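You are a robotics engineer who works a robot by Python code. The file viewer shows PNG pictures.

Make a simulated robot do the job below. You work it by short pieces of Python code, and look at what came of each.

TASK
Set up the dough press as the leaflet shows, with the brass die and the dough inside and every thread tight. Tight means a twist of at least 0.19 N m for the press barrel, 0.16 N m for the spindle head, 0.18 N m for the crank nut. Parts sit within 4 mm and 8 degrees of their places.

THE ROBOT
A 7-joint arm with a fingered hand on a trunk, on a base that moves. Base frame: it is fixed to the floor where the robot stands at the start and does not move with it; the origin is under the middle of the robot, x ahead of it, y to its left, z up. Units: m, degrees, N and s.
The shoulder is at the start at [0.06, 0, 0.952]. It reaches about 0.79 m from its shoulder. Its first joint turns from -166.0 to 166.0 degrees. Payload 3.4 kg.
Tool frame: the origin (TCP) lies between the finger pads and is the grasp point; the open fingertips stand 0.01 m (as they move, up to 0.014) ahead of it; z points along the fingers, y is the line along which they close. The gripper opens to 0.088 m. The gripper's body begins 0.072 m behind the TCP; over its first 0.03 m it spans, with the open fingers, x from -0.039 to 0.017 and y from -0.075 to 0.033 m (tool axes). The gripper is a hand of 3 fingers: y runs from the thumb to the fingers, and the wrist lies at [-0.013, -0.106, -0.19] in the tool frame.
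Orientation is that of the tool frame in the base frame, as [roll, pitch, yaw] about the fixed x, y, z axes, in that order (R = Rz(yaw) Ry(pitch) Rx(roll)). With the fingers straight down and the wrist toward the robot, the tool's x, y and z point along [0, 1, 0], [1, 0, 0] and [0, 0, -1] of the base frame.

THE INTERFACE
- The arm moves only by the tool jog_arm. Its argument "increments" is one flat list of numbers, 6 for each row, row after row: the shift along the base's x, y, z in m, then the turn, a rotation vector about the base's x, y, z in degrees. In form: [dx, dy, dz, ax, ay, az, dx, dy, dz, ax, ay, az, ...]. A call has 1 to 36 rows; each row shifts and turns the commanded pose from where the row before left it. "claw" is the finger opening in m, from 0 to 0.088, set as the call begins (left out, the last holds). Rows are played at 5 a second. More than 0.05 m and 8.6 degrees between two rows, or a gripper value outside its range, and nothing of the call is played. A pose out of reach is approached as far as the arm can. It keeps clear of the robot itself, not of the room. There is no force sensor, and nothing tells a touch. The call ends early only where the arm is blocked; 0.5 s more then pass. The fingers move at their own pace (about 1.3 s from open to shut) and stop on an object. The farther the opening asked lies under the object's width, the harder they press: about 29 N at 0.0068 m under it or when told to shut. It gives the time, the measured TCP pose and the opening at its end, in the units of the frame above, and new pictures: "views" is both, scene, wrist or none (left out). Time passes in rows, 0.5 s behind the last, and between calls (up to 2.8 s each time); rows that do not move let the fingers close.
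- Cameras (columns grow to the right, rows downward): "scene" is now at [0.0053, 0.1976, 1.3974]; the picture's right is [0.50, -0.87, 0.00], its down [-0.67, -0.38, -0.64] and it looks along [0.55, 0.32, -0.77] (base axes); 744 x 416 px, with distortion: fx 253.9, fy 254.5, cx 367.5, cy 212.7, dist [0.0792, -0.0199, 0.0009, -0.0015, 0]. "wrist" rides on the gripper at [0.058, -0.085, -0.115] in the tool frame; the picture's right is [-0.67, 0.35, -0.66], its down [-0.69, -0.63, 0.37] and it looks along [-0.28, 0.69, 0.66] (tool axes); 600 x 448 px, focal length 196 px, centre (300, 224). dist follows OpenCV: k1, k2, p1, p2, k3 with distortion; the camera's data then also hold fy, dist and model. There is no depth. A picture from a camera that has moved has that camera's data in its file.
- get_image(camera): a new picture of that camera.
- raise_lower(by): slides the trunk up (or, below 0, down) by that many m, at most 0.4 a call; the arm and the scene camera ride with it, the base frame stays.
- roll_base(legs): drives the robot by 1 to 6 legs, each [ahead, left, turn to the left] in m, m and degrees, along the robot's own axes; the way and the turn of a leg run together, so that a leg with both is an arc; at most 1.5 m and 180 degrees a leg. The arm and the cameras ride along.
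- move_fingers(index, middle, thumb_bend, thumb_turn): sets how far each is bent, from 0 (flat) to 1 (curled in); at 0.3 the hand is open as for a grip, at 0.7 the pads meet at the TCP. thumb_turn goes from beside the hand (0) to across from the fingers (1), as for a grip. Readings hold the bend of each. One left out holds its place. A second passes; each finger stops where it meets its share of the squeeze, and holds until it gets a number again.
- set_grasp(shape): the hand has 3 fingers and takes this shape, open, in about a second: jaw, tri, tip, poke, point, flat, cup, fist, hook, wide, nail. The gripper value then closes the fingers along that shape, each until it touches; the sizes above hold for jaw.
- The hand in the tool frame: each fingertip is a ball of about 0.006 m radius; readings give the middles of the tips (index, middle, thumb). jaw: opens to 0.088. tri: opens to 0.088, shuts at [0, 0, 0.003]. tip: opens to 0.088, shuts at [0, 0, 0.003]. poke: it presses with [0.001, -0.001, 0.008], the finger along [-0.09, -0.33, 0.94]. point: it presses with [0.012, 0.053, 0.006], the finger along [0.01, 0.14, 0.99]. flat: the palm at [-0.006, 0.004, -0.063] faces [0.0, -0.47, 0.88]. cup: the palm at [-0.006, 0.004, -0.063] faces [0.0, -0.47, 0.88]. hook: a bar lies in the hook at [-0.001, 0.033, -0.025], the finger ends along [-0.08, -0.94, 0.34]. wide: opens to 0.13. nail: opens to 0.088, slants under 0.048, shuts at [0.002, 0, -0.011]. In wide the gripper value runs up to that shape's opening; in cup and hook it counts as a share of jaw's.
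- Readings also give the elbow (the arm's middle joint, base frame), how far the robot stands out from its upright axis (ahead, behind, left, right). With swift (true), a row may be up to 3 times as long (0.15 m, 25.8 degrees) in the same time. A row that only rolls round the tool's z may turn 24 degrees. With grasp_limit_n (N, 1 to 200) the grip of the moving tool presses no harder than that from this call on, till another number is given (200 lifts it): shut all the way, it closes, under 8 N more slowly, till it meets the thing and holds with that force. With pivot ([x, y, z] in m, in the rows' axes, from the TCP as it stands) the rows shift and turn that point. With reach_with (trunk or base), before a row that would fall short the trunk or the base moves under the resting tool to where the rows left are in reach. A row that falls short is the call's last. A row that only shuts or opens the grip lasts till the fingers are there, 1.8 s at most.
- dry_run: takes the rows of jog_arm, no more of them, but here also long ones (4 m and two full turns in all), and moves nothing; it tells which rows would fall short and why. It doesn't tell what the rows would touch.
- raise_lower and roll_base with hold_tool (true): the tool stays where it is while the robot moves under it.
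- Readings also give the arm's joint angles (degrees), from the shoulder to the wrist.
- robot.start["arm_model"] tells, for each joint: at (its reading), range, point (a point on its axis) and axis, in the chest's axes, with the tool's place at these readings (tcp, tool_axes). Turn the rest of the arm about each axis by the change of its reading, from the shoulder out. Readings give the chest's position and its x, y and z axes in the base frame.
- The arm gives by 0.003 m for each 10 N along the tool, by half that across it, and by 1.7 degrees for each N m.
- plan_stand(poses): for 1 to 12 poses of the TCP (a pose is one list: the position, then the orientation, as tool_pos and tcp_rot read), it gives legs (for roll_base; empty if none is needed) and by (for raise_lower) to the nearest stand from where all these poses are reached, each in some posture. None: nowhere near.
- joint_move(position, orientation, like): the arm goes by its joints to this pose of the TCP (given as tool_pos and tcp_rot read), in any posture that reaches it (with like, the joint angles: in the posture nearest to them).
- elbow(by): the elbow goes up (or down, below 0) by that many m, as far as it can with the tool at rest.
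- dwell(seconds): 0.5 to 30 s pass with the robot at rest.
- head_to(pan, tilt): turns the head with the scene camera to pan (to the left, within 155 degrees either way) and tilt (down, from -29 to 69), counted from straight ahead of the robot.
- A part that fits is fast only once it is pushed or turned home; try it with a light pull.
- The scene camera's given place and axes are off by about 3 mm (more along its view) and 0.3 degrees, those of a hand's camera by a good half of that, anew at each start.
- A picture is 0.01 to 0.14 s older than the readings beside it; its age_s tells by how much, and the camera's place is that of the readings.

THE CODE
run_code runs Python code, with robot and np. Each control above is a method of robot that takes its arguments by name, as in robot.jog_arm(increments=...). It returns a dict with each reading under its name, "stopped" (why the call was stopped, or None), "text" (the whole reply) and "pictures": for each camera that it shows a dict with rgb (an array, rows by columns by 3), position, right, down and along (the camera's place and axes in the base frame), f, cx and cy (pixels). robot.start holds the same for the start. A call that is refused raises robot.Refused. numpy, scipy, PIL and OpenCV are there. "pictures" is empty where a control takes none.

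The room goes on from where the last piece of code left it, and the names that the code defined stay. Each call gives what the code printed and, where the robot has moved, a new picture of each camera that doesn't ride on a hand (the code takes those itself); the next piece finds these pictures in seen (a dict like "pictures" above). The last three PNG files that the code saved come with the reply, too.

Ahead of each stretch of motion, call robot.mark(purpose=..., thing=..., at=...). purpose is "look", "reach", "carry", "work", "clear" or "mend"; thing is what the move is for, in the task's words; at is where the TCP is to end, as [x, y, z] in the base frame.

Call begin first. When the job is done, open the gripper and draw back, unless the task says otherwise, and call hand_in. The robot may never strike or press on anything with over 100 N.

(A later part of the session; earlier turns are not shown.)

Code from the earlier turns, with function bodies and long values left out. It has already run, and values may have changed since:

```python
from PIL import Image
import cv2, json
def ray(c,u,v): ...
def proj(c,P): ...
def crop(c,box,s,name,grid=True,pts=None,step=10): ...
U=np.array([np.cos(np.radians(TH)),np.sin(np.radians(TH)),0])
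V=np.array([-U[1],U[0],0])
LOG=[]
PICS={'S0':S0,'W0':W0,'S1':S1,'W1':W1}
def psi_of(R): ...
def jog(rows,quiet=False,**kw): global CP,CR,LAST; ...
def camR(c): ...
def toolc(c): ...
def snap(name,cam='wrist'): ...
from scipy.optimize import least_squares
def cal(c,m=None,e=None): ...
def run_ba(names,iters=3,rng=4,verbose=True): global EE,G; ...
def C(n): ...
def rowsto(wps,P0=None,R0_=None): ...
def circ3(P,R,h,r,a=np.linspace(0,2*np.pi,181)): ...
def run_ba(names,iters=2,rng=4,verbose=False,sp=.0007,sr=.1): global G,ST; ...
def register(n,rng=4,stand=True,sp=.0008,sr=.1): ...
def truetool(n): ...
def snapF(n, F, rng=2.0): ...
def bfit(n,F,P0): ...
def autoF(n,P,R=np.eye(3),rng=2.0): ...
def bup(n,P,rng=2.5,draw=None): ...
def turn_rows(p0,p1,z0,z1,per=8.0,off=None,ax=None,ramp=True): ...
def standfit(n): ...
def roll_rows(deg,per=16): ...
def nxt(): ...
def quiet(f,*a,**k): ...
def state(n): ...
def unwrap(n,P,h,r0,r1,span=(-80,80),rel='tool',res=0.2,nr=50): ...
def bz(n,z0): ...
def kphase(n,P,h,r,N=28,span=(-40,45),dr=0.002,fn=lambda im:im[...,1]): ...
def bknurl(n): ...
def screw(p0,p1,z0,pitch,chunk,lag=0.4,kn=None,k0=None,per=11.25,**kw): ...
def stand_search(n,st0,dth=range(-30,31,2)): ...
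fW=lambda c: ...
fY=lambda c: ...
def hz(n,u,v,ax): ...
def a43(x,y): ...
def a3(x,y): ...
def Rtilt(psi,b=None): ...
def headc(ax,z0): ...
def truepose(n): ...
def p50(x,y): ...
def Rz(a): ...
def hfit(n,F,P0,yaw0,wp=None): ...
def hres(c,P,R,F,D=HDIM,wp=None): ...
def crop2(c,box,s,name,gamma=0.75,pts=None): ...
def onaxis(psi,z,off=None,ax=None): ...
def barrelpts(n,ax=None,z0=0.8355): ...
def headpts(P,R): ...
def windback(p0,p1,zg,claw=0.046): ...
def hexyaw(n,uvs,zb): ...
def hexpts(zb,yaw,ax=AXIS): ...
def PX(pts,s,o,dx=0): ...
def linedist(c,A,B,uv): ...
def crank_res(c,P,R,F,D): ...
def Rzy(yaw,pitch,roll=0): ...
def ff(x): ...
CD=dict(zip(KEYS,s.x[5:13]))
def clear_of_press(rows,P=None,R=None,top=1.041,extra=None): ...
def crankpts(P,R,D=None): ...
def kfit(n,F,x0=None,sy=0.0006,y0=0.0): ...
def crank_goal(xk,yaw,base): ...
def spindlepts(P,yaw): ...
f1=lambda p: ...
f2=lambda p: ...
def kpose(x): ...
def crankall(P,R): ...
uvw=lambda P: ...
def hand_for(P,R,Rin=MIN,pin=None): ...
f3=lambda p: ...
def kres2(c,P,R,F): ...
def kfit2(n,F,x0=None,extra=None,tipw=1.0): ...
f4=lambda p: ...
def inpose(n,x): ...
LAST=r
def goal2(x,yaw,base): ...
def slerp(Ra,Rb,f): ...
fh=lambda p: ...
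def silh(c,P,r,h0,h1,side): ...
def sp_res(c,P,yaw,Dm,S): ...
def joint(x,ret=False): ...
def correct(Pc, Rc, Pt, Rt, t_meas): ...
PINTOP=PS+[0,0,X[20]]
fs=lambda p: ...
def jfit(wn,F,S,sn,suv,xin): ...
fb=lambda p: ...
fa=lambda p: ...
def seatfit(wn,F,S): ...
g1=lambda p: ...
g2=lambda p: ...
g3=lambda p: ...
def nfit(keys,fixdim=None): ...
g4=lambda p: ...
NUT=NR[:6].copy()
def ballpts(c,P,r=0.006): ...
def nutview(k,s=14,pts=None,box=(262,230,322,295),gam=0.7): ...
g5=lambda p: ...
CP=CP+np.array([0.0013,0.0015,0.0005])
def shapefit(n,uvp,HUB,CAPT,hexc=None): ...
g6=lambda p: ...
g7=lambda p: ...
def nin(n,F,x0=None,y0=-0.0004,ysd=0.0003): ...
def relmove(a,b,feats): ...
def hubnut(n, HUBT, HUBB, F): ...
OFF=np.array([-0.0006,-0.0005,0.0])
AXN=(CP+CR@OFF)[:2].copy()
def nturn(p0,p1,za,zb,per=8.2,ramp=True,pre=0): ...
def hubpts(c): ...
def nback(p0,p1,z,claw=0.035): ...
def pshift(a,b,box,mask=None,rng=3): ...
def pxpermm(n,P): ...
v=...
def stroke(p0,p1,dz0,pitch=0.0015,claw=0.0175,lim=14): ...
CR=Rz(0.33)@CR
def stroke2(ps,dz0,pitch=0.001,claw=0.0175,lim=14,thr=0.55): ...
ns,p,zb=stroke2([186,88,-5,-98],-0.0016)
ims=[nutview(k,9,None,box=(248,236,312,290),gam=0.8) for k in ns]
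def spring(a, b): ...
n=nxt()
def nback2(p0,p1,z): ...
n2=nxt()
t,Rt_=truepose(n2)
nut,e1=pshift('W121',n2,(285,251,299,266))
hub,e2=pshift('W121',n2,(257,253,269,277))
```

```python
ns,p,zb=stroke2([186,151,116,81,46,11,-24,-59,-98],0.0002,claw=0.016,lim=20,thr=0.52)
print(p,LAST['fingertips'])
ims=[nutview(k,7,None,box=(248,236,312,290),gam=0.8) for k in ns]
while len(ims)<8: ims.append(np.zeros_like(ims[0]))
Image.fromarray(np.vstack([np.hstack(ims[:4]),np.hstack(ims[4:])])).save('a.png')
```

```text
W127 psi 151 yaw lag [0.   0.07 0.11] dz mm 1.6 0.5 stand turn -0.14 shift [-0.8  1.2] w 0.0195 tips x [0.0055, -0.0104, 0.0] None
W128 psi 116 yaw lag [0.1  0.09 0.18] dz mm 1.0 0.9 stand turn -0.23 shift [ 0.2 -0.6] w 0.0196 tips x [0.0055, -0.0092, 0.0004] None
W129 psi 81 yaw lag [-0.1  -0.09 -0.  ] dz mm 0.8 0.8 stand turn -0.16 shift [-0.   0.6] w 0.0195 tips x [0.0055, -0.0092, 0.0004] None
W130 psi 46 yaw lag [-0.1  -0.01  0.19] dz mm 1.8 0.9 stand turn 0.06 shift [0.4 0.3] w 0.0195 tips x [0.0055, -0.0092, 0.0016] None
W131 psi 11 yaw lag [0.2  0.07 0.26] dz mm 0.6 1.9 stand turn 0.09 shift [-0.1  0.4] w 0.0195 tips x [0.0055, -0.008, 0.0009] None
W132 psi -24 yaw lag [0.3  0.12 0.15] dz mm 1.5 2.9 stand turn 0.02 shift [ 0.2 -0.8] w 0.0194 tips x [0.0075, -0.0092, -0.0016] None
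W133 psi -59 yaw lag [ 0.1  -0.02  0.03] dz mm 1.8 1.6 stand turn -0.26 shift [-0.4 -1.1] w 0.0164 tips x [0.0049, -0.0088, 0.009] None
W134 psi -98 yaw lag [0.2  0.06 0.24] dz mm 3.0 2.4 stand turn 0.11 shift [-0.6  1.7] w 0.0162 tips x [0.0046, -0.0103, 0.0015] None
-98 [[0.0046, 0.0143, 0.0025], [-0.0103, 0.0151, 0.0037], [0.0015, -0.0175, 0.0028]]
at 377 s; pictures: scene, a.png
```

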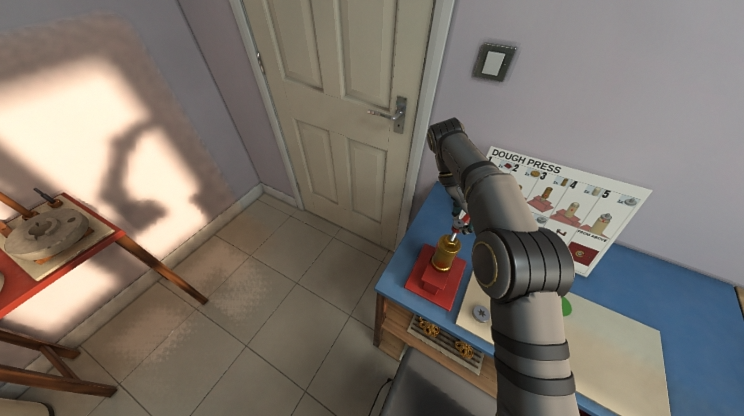

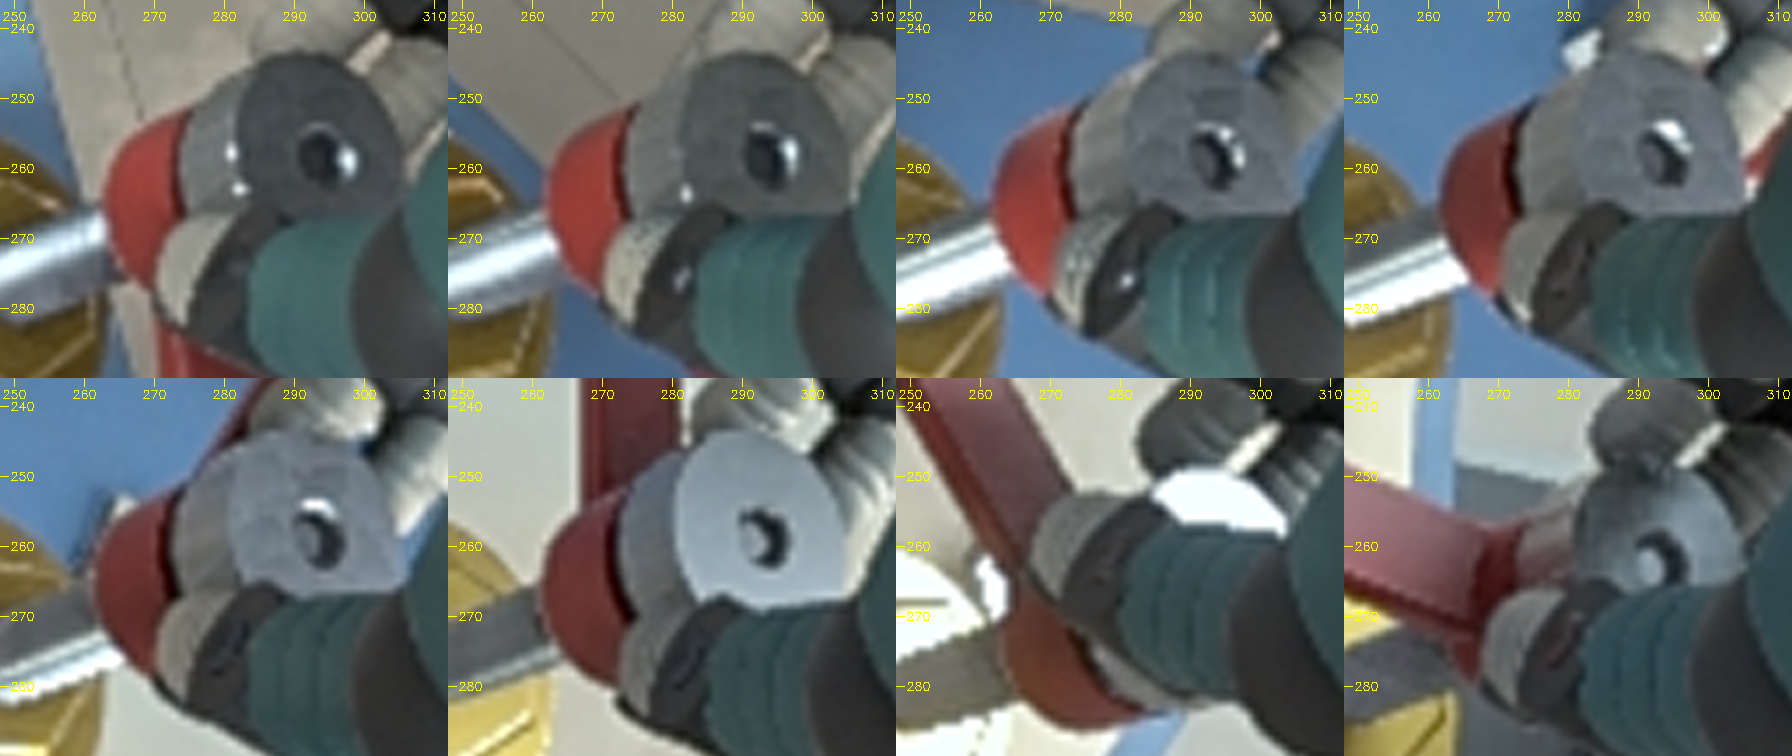

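```python
n=nxt();snap(n);register(n);t,Rt_=truepose(n);print(n,'pin by registration',(Rt_.T@(PINTOP-t)*1e3).round(2))
ims=[nutview(k,6,hubpts(C(k)),box=(215,215,335,315),gam=0.8) for k in ('W124','W132','W133',n)]
Image.fromarray(np.vstack([np.hstack(ims[:2]),np.hstack(ims[2:])])).save('a.png')
Image.fromarray(np.hstack([PICS['W124']['rgb'],PICS[n]['rgb']])).resize((1800,672),Image.BICUBIC).save('w2.png')
snap('S_j','scene');register('S_j');crop(PICS['S_j'],(400,170,500,320),7,'s.png')
for k in ('W131','W132','W133','W134'):
    t,Rt_=truepose(k);print(k,(Rt_.T@(PINTOP-t)*1e3).round(2),((t-PICS[k]['cmd'][0])*1e3).round(1),PICS[k]['tips'].tolist())
```

```text
W135 rest pose [0.3315 0.7375 1.0418] psi -97.94 err mm [ 0.6 -0.1  2.4] rot err [-0.2  -0.66  0.06]
reg W135 [-1.13 -0.46 -1.34] [ 0.12  0.01 -0.16] [(0, 70, 0.05, 0.11), (5, 35, -0.01, 0.45), (1, 69, 0.29, 0.17), (6, 9, -0.14, 0.16), (7, 35, -0.07, 0.52), (3, 45, -0.04, 0.11), (8, 18, 0.11, 0.17), (4, 40, 0.12, 0.58)]
W135 pin by registration [-3.42  0.17  1.81]
reg S_j [0.41 0.26 0.44] [0.01 0.   0.  ] [(0, 31, 0.07, 0.08), (5, 16, 0.09, 0.17), (6, 35, 0.03, 0.15), (7, 35, -0.14, 0.18), (3, 35, -0.06, 0.15), (8, 34, -0.07, 0.23), (4, 13, 0.13, 0.17)]
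W131 [-1.68  0.87  1.  ] [-2.1  0.9  1.7] [[0.0055, 0.0153, 0.003], [-0.008, 0.0146, 0.0033], [0.0009, -0.0152, 0.0022]]
W132 [-1.75  1.25  1.46] [-1.7  1.9  2.2] [[0.0075, 0.014, 0.0018], [-0.0092, 0.0152, 0.0021], [-0.0016, -0.0161, 0.0025]]
W133 [-4.85 -2.19  0.31] [3.9 0.9 1.2] [[0.0049, 0.0119, 0.0031], [-0.0088, 0.0153, 0.0036], [0.009, -0.0101, 0.0017]]
W134 [-3.4   0.2   1.88] [2.3 0.4 2.9] [[0.0046, 0.0143, 0.0025], [-0.0103, 0.0151, 0.0037], [0.0015, -0.0175, 0.0028]]
at 377 s; pictures: a.png, w2.png, s.png
```

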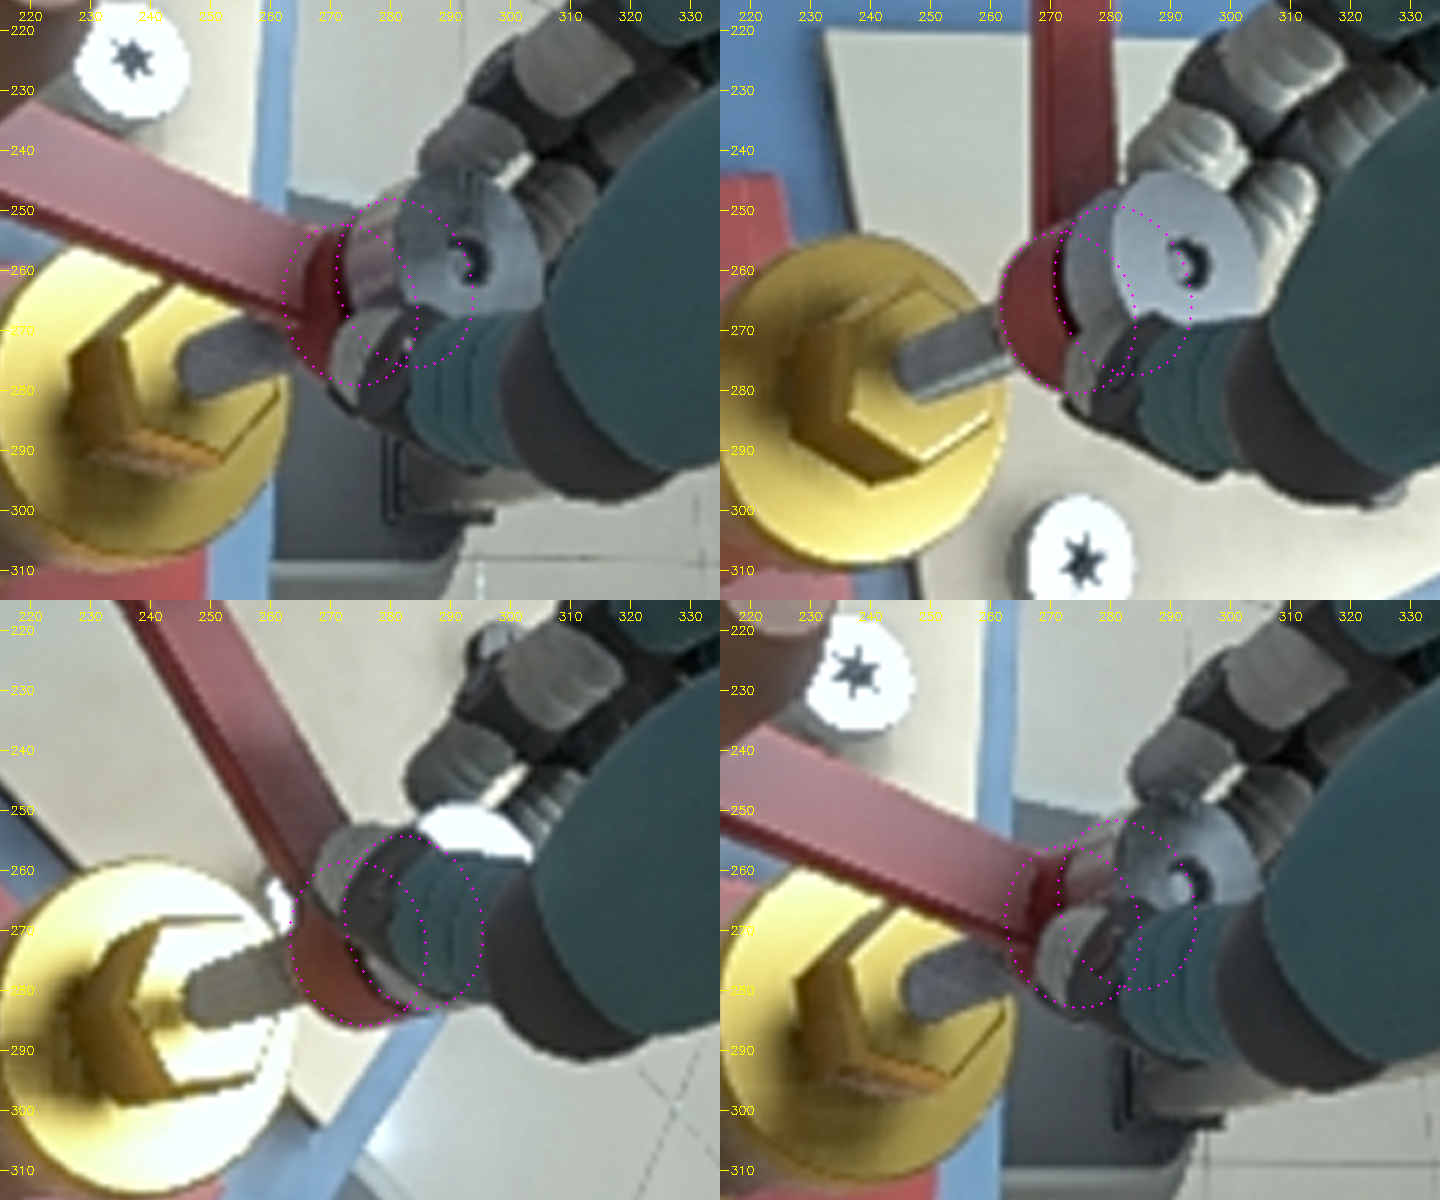

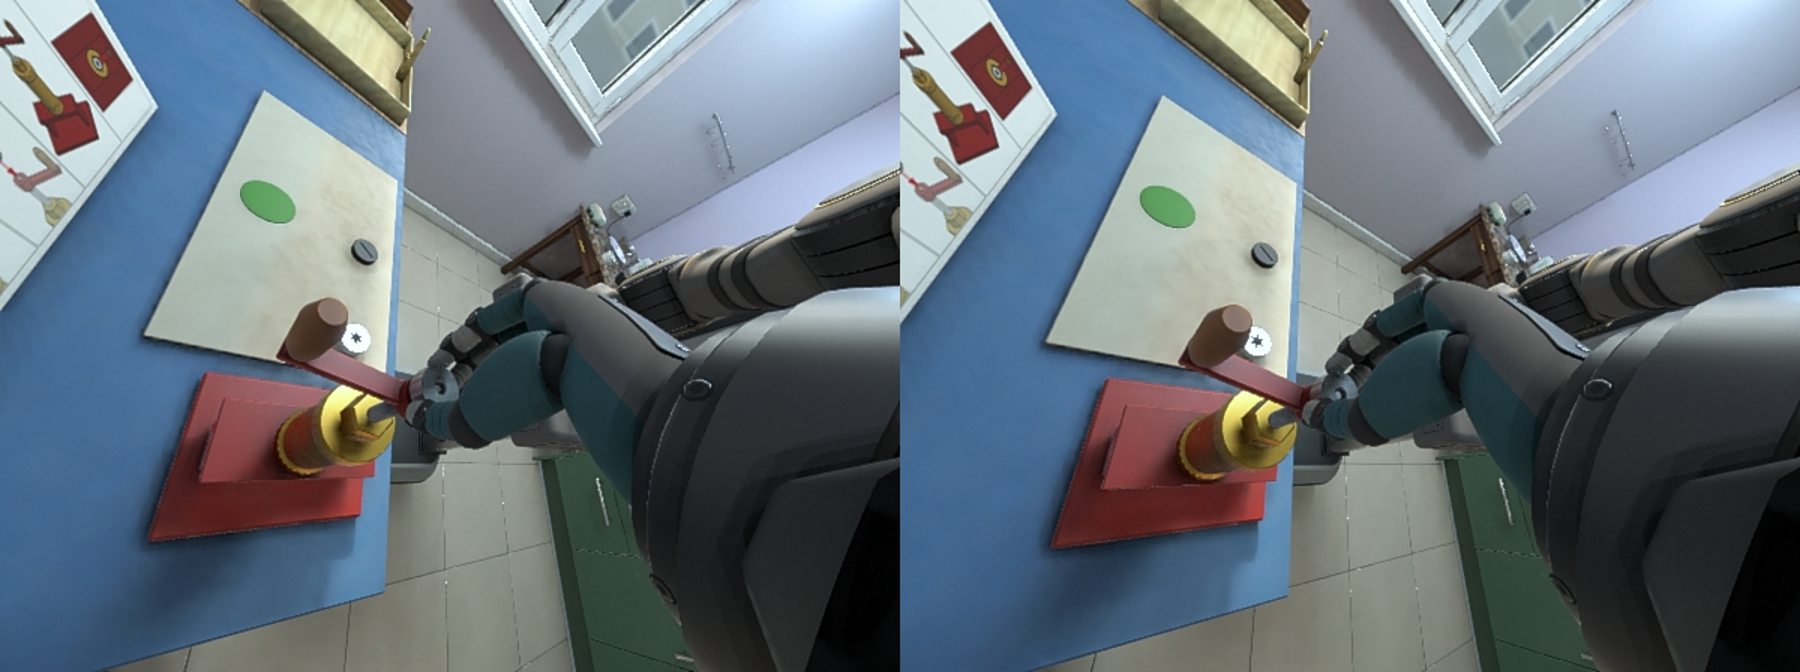

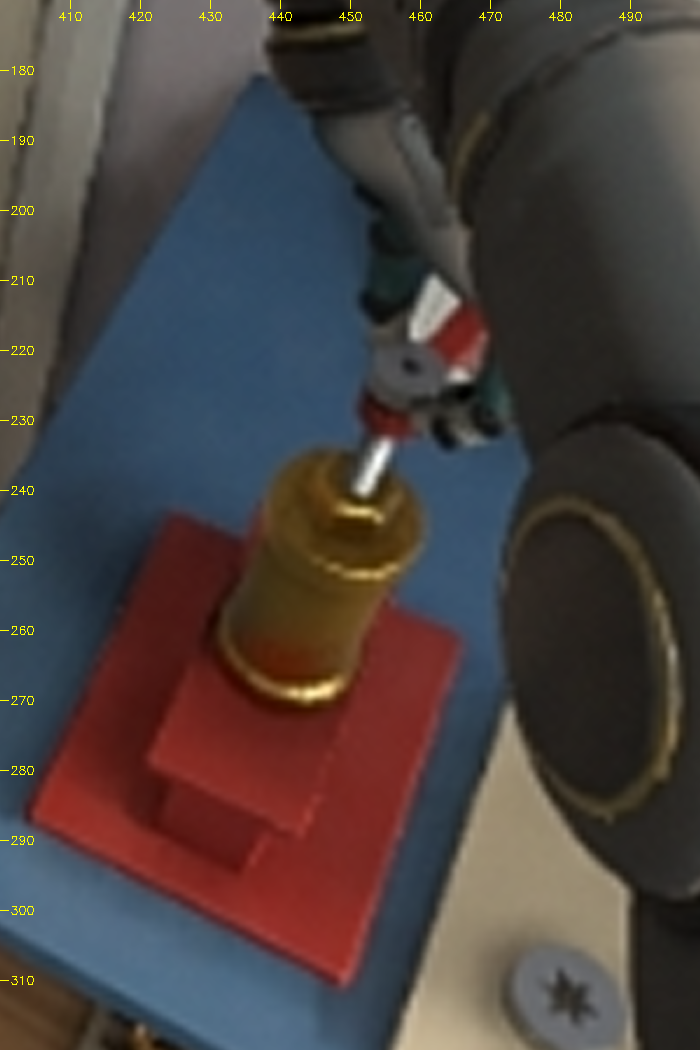

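```python
from PIL import Image
n=nxt();snap(n)
Image.fromarray(cv2.resize(PICS[n]['rgb'],None,fx=2,fy=2,interpolation=cv2.INTER_CUBIC)).save('a.png')
im=nutview(n,s=10,box=(240,200,345,310));print(type(im))
(im if hasattr(im,'save') else Image.fromarray(im)).save('b.png')
s='S_'+n;snap(s,'scene')
Image.fromarray(cv2.resize(PICS[s]['rgb'],None,fx=2,fy=2,interpolation=cv2.INTER_CUBIC)).save('c.png')
print(NUT)
```

```text
W136 rest pose [0.3315 0.7375 1.0418] psi -97.94 err mm [ 0.6 -0.1  2.4] rot err [-0.2  -0.66  0.06]
<class 'numpy.ndarray'>
[0.4507 0.5982 0.7728 0.01   0.0127 0.0039]
at 377 s; pictures: a.png, b.png, c.png
```

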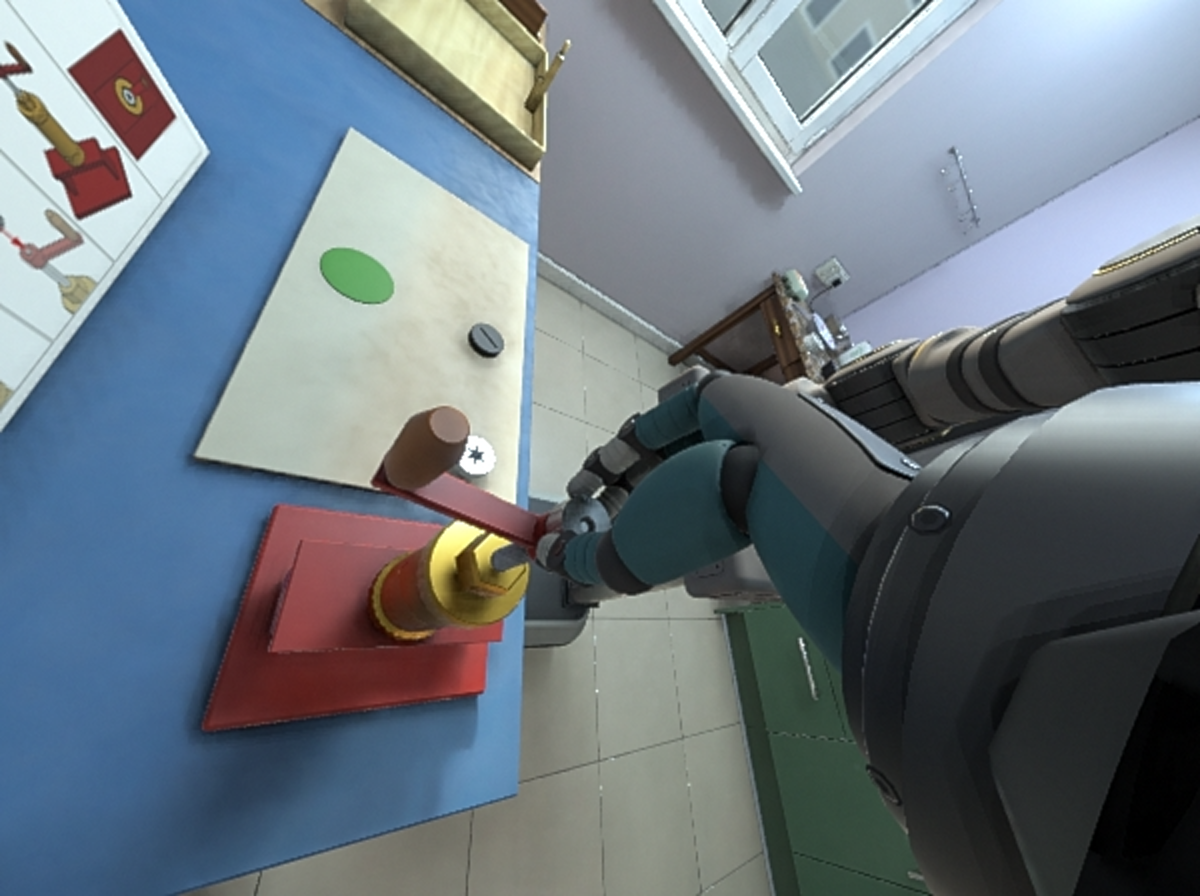

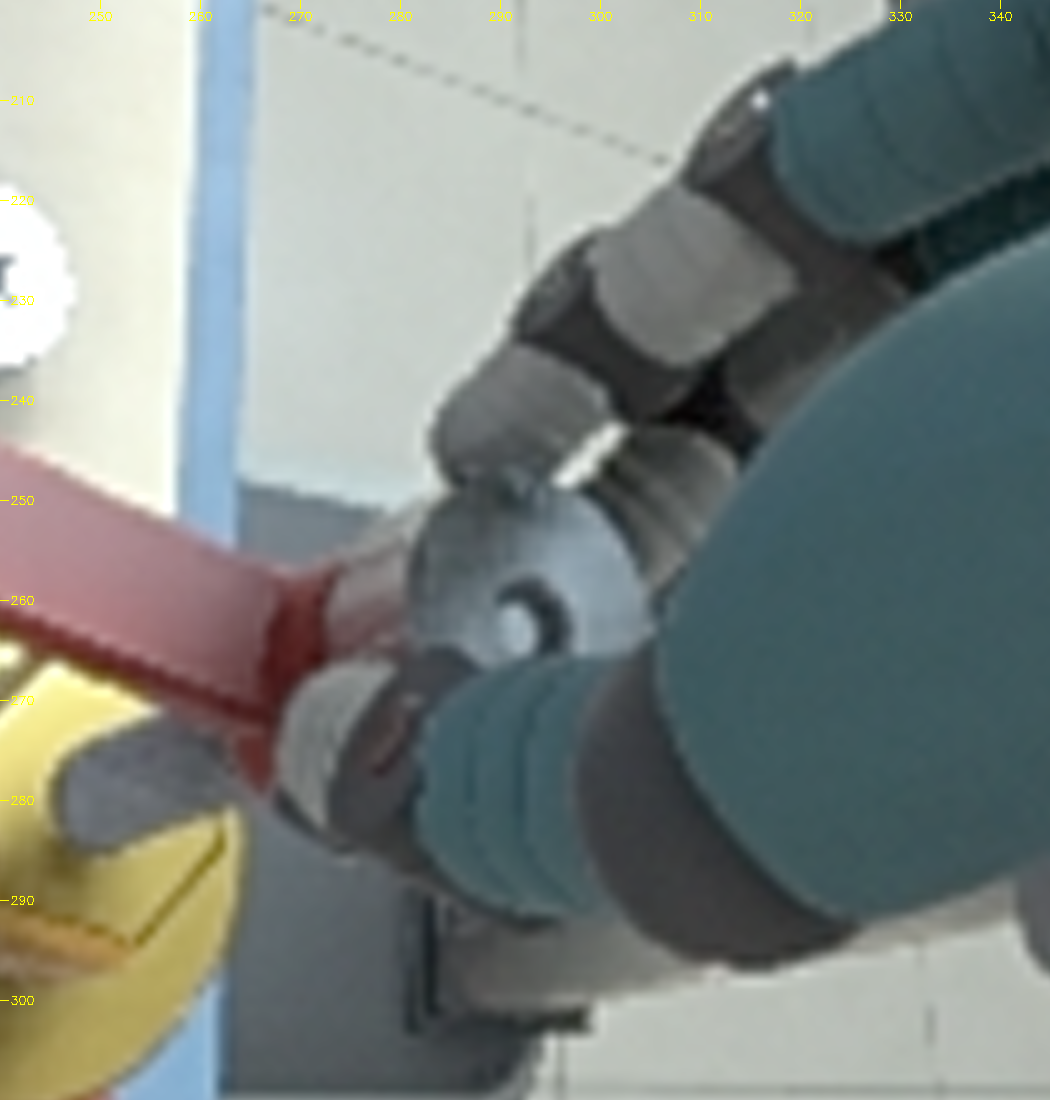

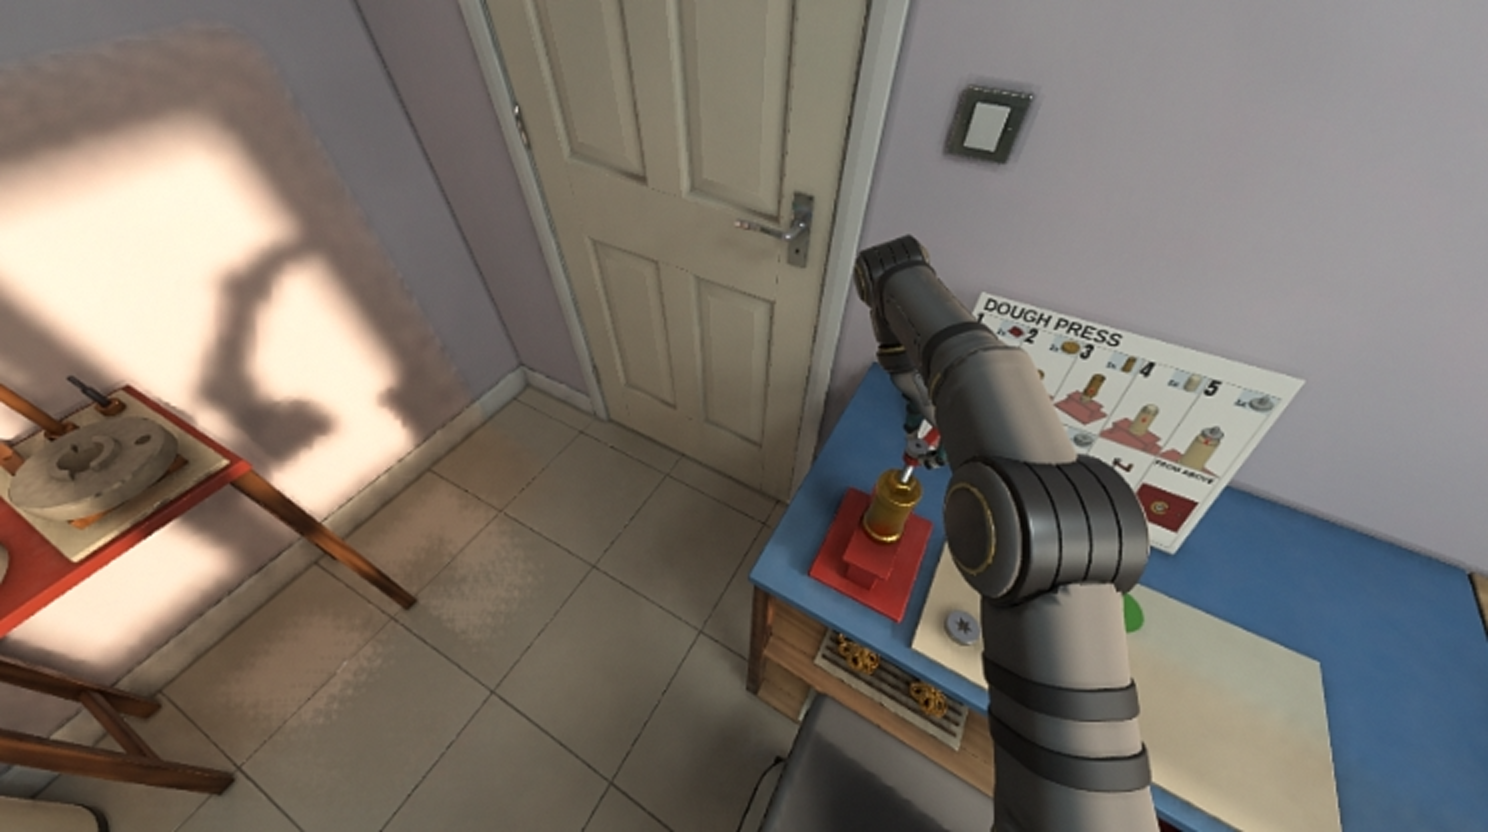

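```python
for r in LOG[-14:]:
    print(r['time'],r['tool_pos'],r['tcp_rot'],r['width'],r['bend'],(np.array(r['fingertips'])*1e3).round(1).tolist())
for k in ['HUB','CRK','KP','CRANK']:
    if k in globals(): print(k,globals()[k])
ims=[]
for k in ['W129','W130','W131','W132','W133','W134']:
    if k in PICS: 
        im=nutview(k,s=7,box=(255,222,325,295));cv2.putText(im,k+' psi %.0f'%psi_of(PICS[k]['cmd'][1]),(10,40),0,0.8,(255,0,0),2);ims.append(im)
Image.fromarray(np.vstack([np.hstack(ims[:3]),np.hstack(ims[3:6])])).save('a.png')
```

```text
349.3 [0.3279, 0.7374, 1.0413] [-179.8, -0.1, 178.2] 0.021 [0.62, 0.63, 0.61, 1.0] [[5.4, 15.5, 3.0], [-9.1, 15.2, 1.9], [-0.1, -15.8, 1.5]]
352.4 [0.3288, 0.7385, 1.0425] [180.0, -0.2, 85.3] 0.0198 [0.61, 0.62, 0.62, 1.0] [[4.0, 16.1, 3.5], [-8.9, 15.5, 3.0], [1.2, -16.0, 2.9]]
355.3 [0.33, 0.7389, 1.0401] [179.9, -0.2, -7.6] 0.0206 [0.62, 0.62, 0.61, 1.0] [[5.5, 16.6, 3.4], [-8.9, 15.5, 3.0], [1.4, -15.5, 1.7]]
357.2 [0.3302, 0.7367, 1.0402] [179.8, -0.1, -7.6] 0.0345 [0.55, 0.55, 0.55, 1.0] [[5.2, 23.6, 3.4], [-8.7, 22.8, 2.7], [-0.1, -23.9, 3.0]]
362.1 [0.3301, 0.7362, 1.0398] [-179.9, 0.1, -83.7] 0.0345 [0.55, 0.55, 0.55, 1.0] [[5.2, 23.6, 3.4], [-8.7, 22.8, 2.7], [-0.1, -23.9, 3.0]]
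363.6 [0.3305, 0.7367, 1.0407] [-179.9, 0.1, -83.7] 0.0198 [0.62, 0.62, 0.61, 1.0] [[5.5, 15.3, 3.0], [-9.0, 16.5, 2.4], [0.4, -14.8, 2.2]]
365.2 [0.329, 0.7353, 1.0417] [179.8, 0.0, -119.0] 0.0195 [0.62, 0.62, 0.62, 1.0] [[5.5, 15.3, 3.0], [-10.4, 15.4, 3.3], [0.0, -15.8, 2.1]]
366.8 [0.3289, 0.7375, 1.041] [179.8, 0.1, -153.9] 0.0196 [0.62, 0.62, 0.62, 1.0] [[5.5, 15.3, 3.0], [-9.2, 16.5, 1.9], [0.4, -16.3, 1.8]]
368.5 [0.329, 0.7377, 1.0407] [-179.9, -0.1, 170.9] 0.0195 [0.62, 0.62, 0.62, 1.0] [[5.5, 15.3, 3.0], [-9.2, 16.5, 1.9], [0.4, -16.3, 1.8]]
370.1 [0.3269, 0.7381, 1.0416] [179.8, -0.4, 135.9] 0.0195 [0.62, 0.62, 0.62, 1.0] [[5.5, 15.3, 3.0], [-9.2, 16.5, 1.9], [1.6, -14.9, 2.0]]
371.7 [0.3285, 0.7391, 1.0403] [179.8, 0.1, 101.2] 0.0195 [0.62, 0.62, 0.61, 1.0] [[5.5, 15.3, 3.0], [-8.0, 14.6, 3.3], [0.9, -15.2, 2.2]]
373.4 [0.3293, 0.7396, 1.0411] [179.5, -0.3, 66.3] 0.0194 [0.63, 0.62, 0.62, 1.0] [[7.5, 14.0, 1.8], [-9.2, 15.2, 2.1], [-1.6, -16.1, 2.5]]
375.1 [0.335, 0.7386, 1.0413] [179.7, -0.4, 31.1] 0.0164 [0.65, 0.63, 0.63, 0.97] [[4.9, 11.9, 3.1], [-8.8, 15.3, 3.6], [9.0, -10.1, 1.7]]
376.8 [0.3319, 0.7378, 1.0424] [179.7, -0.8, -7.8] 0.0162 [0.63, 0.61, 0.63, 1.0] [[4.6, 14.3, 2.5], [-10.3, 15.1, 3.7], [1.5, -17.5, 2.8]]
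HUB [[263.5  259.6 ]
 [268.   261.4 ]
 [272.   265.25]
 [257.   262.5 ]
 [254.   266.5 ]
 [253.   273.  ]
 [254.5  279.5 ]
 [258.5  283.75]]
KP [0.3297 0.7383 1.0162]
at 377 s; pictures: a.png
```

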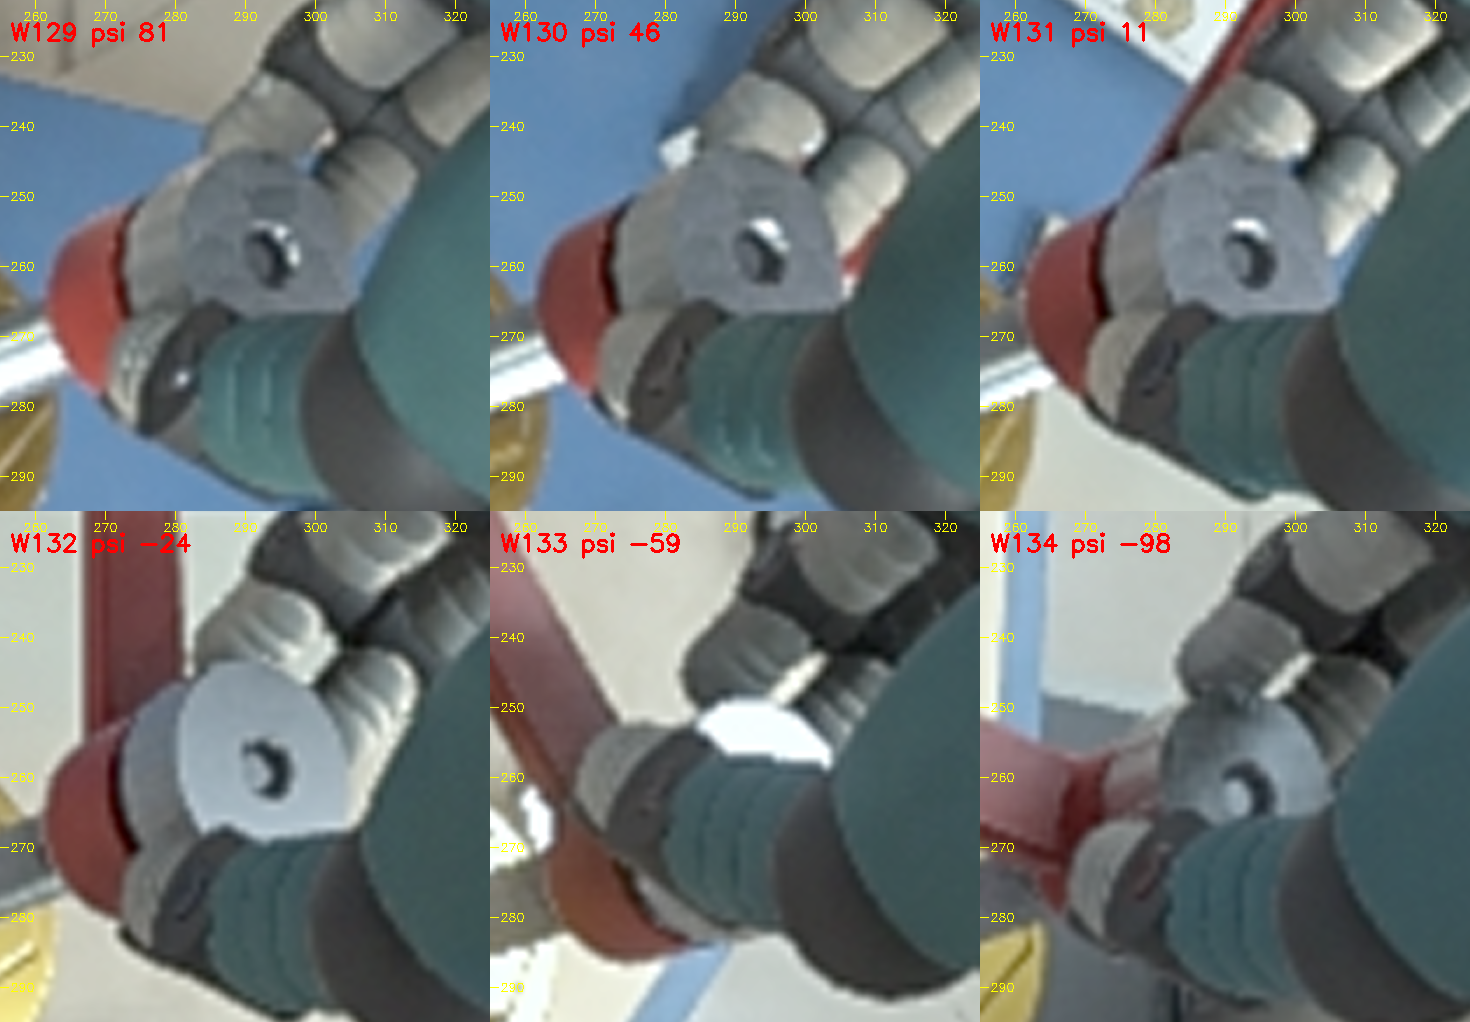

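```python
print(CD)
for k in ['W125','W126','W129','W131','W132','W135']:
    if k in PICS:
        t,Rt_=truepose(k);t2,R2=toolc(PICS[k]);print(k,'psi %.0f'%psi_of(PICS[k]['cmd'][1]),'cmd',PICS[k]['cmd'][0],'pin in tool',(Rt_.T@(PINTOP-t)*1e3).round(2),'by readings',(R2.T@(PINTOP-t2)*1e3).round(2),k in EE)
```

```text
{'r': np.float64(0.011808481756964535), 'h': np.float64(0.013395944894187085), 's': np.float64(0.004396776262072046), 'L': np.float64(0.0658351695992936), 'H': np.float64(0.04524154681339273), 'w': np.float64(0.0064001915497607295), 'a1': np.float64(0.005541093376254631), 'a0': np.float64(0.0005789907454341038), 'e': 0.0709}
W125 psi -98 cmd [0.3308 0.7376 1.04  ] pin in tool [-0.82  0.73 -0.55] by readings [-0.82  0.73 -0.55] False
W126 psi -174 cmd [0.3299 0.7375 1.04  ] pin in tool [-0.58  1.58 -0.27] by readings [-1.21  1.82 -0.53] True
W129 psi 81 cmd [0.3298 0.7388 1.0399] pin in tool [-1.04  0.78  1.29] by readings [-1.6   1.02  0.31] True
W131 psi 11 cmd [0.3307 0.7389 1.0397] pin in tool [-1.68  0.87  1.  ] by readings [-1.07  0.84  1.18] True
W132 psi -24 cmd [0.331  0.7385 1.0396] pin in tool [-1.75  1.25  1.46] by readings [-1.01  0.68  2.13] True
W135 psi -98 cmd [0.3308 0.7376 1.0394] pin in tool [-3.42  0.17  1.81] by readings [-1.86 -0.59  1.34] True
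at 377 s; pictures: none, as the robot has not moved
```

```python
OFF=np.array([0.0004,0.0,0.0])
zb=1.0382
P,R=onaxis(-18,zb,OFF,AXN);robot.mark(purpose="work",thing="crank nut",at=[float(x) for x in P])
rows=np.vstack([np.zeros((1,6)),rowsto([(np.r_[AXN,zb+0.0006],CR)]),roll_rows(80),np.r_[P-np.r_[AXN,zb+0.0006],0,0,0]])
print(rows.round(4))
t=robot.dry_run(increments=[float(x) for x in rows.ravel()])['text'];print(t[:200])
if t.startswith('every row'):
    jog(rows,claw=0.035)
    n=nxt();snap(n);state(n)
    t,Rt_=truepose(n);print('pin in tool',(Rt_.T@(PINTOP-t)*1e3).round(2))
    c=C(n);top=np.array([*PINTOP[:2],1.0425])
    pts=proj(c,np.vstack([circ3(top,np.eye(3),0,0.0127)[::4],circ3(top,np.eye(3),-0.010,0.0127)[::4]]))
    Image.fromarray(np.hstack([nutview(n,s=12,box=(252,228,318,298)),nutview(n,s=12,box=(252,228,318,298),pts=np.vstack([pts,hubpts(c)]))])).save('a.png')
    Image.fromarray(cv2.resize(PICS[n]['rgb'],None,fx=2,fy=2,interpolation=cv2.INTER_CUBIC)).save('b.png')
```

```text
[[ 0.      0.      0.      0.      0.      0.    ]
 [-0.0005  0.0006 -0.0006  0.      0.      0.    ]
 [ 0.      0.      0.      0.      0.      8.    ]
 [ 0.      0.      0.      0.      0.     16.    ]
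 [ 0.      0.      0.      0.      0.     16.    ]
 [ 0.      0.      0.      0.      0.     16.    ]
 [ 0.      0.      0.      0.      0.     16.    ]
 [ 0.      0.      0.      0.      0.      8.    ]
 [-0.0001 -0.0004 -0.0006  0.      0.      0.    ]]
every row is in reach
fingertips at the last pose, as now bent (base frame): [[0.344, 0.738, 1.037], [0.34, 0.723, 1.036], [0.314, 0.744, 1.037]]
t 379.8 pos [0.3281 0.7369 1.041 ] psi -17.9 rot [-180.0, 0.3, 72.1] w 0.0359 stop None 
   err mm [-2.1 -0.9  2.8] rot err [-0.29  0.09  0.1 ] q [-26.7, 16.6, 14.1, 101.1, -45.8, 64.9, 102.2] 
   tips [[0.0054, 0.0227, 0.0027], [-0.0098, 0.0241, 0.0026], [-0.0001, -0.0241, 0.0025]] bend [0.54, 0.54, 0.53, 1.0]
W137 rest pose [0.3292 0.7384 1.0409] psi -18.06 err mm [-0.9  0.6  2.7] rot err [-0.26  0.32 -0.06]
W137 psi -18 yaw lag [ 0.1  -0.06 -0.33] dz mm 2.8 2.7 stand turn 0.26 shift [-0.2 -0.1] w 0.0359 tips x [0.0054, -0.0098, -0.0001] None
pin in tool [0.83 0.5  0.08]
at 380 s; pictures: scene, a.png, b.png
```

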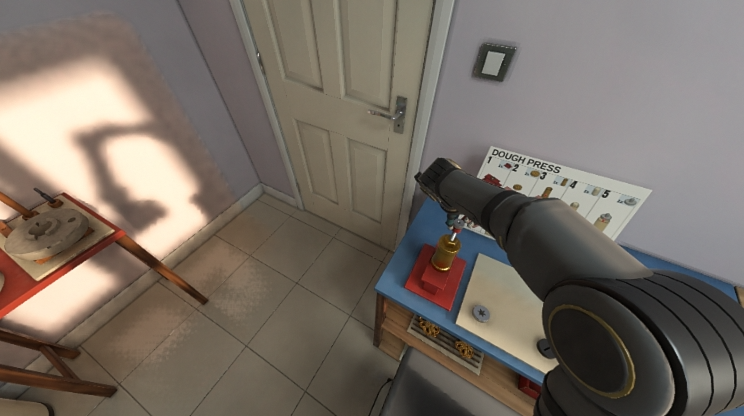

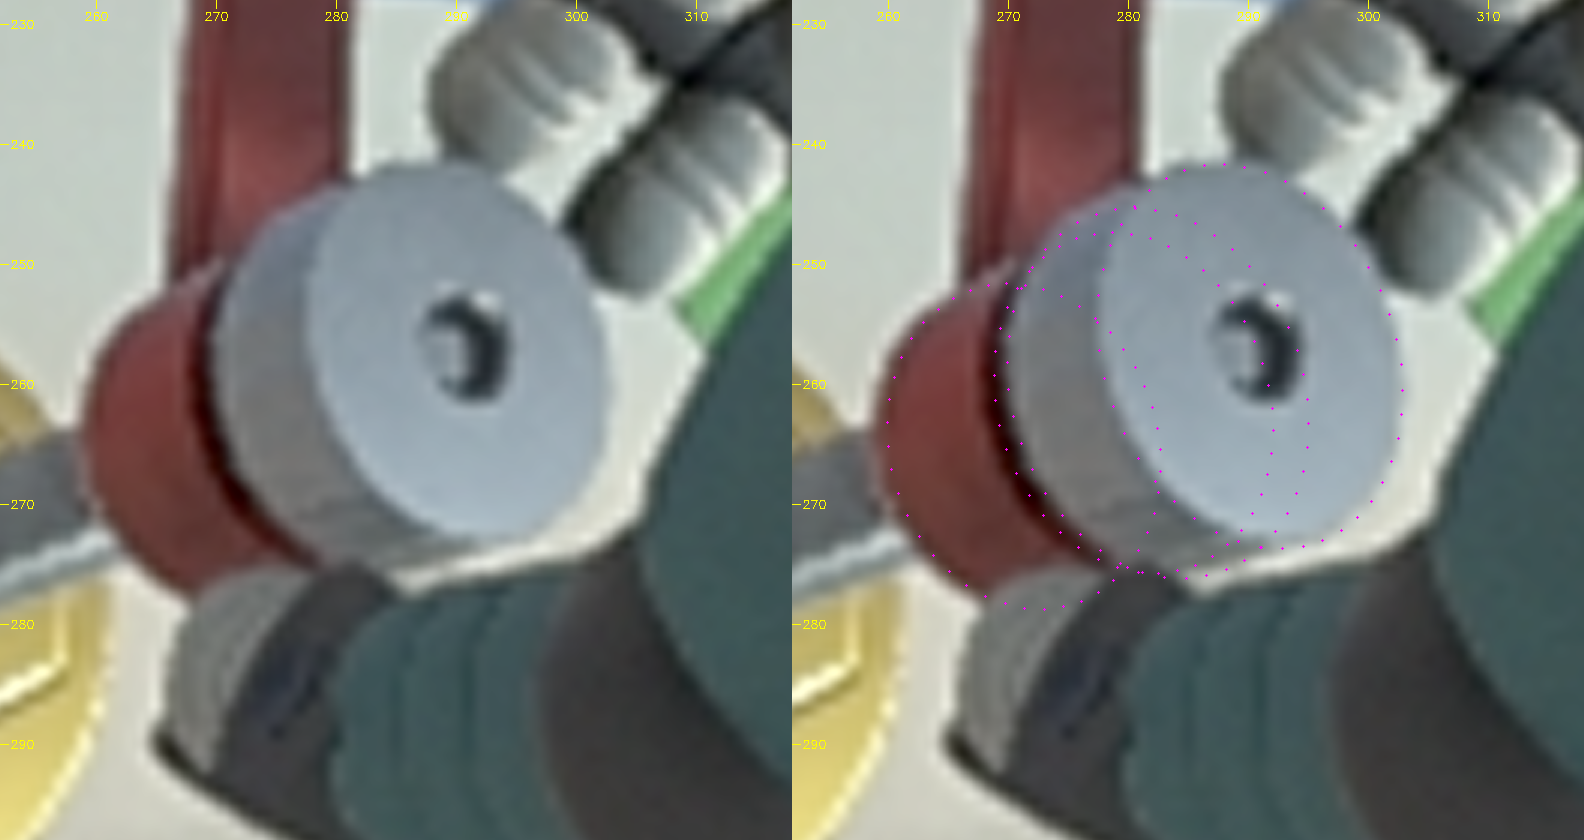

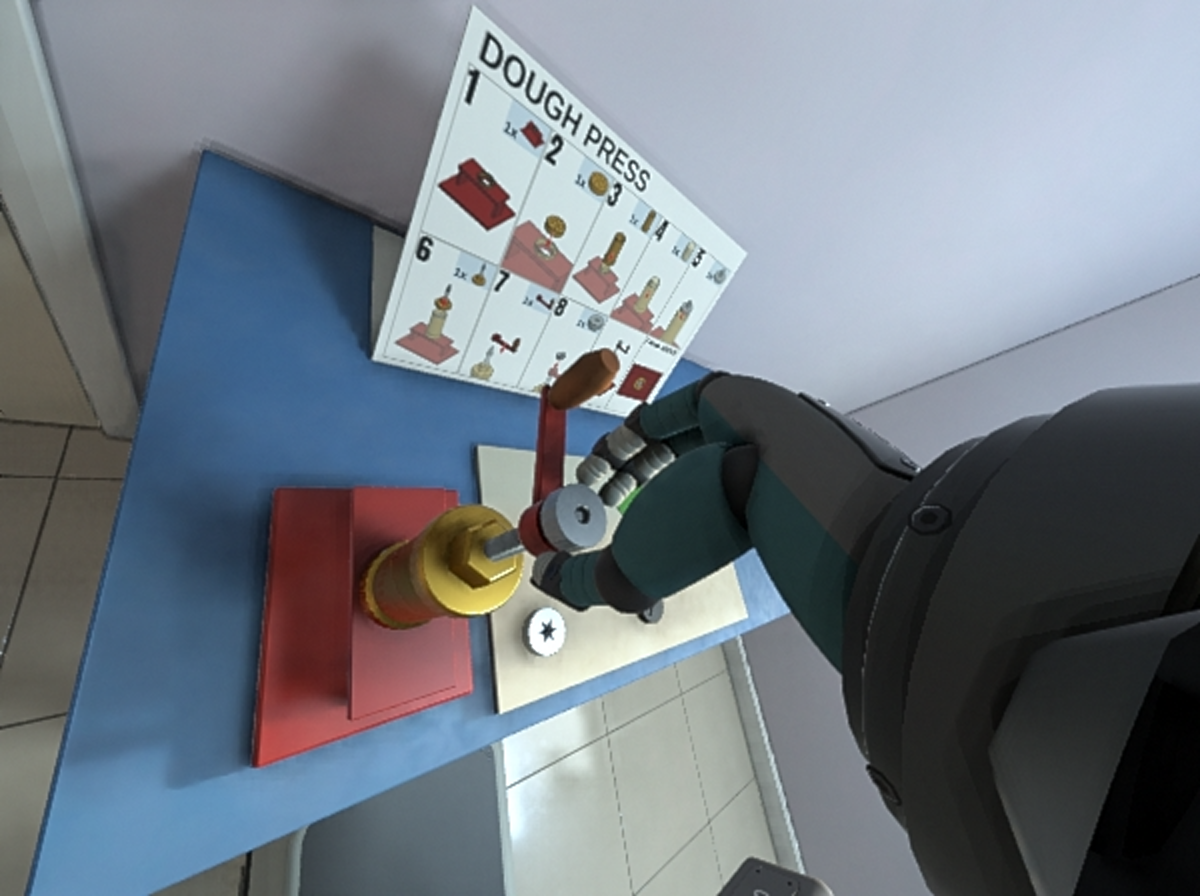

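```python
zb=CP[2]-0.001
robot.mark(purpose="work",thing="crank nut",at=[float(x) for x in onaxis(-40,zb,OFF,AXN)[0]])
jog(np.vstack([[0,0,-0.001,0,0,0],np.zeros((1,6))]),claw=0.016,grasp_limit_n=25,quiet=True)
n0=nxt();snap(n0);state(n0);print(LAST['fingertips'],LAST['bend'])
t,Rt_=truepose(n0);print('pin in tool',(Rt_.T@(PINTOP-t)*1e3).round(2))
TN=[n0]
def tstep(d):
    p=psi_of(CR)-d
    jog(rowsto([onaxis(p,zb,OFF,AXN)]),quiet=True)
    n=nxt();snap(n);state(n);print(LAST['fingertips'],LAST['bend'])
    t,Rt_=truepose(n);print('pin in tool',(Rt_.T@(PINTOP-t)*1e3).round(2));TN.append(n);return n
if abs(LAST['fingertips'][2][0])<0.002 and LAST['width']>0.0175:
    tstep(8)
ims=[]
for k in TN:
    im=nutview(k,s=10,box=(255,225,322,295));cv2.putText(im,k+' psi %.0f'%psi_of(PICS[k]['cmd'][1]),(10,40),0,0.8,(255,0,0),2);ims.append(im)
Image.fromarray(np.hstack(ims)).save('a.png')
```

```text
W138 rest pose [0.3293 0.7378 1.0403] psi -18.07 err mm [-0.9  0.   3.1] rot err [-0.2   0.24 -0.07]
W138 psi -18 yaw lag [ 0.1  -0.07 -0.19] dz mm 1.6 3.1 stand turn 0.26 shift [ 0.  -0.6] w 0.0178 tips x [0.0054, -0.01, 0.0004] None
[[0.0054, 0.0157, 0.0017], [-0.01, 0.0132, 0.0032], [0.0004, -0.0159, 0.0013]] [0.61, 0.64, 0.6, 1.0]
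pin in tool [ 0.3   1.13 -0.62]
W139 rest pose [0.329  0.7384 1.0396] psi -25.98 err mm [-1.1  0.6  2.4] rot err [-0.17  0.06  0.02]
W139 psi -26 yaw lag [0.2  0.02 0.07] dz mm 3.1 2.4 stand turn -0.27 shift [-0.   0.2] w 0.0192 tips x [0.0059, -0.01, -0.0003] None
[[0.0059, 0.0154, 0.0028], [-0.01, 0.0132, 0.0032], [-0.0003, -0.0155, 0.0026]] [0.62, 0.64, 0.6, 1.0]
pin in tool [ 0.99  0.87 -0.48]
at 383 s; pictures: scene, a.png
```

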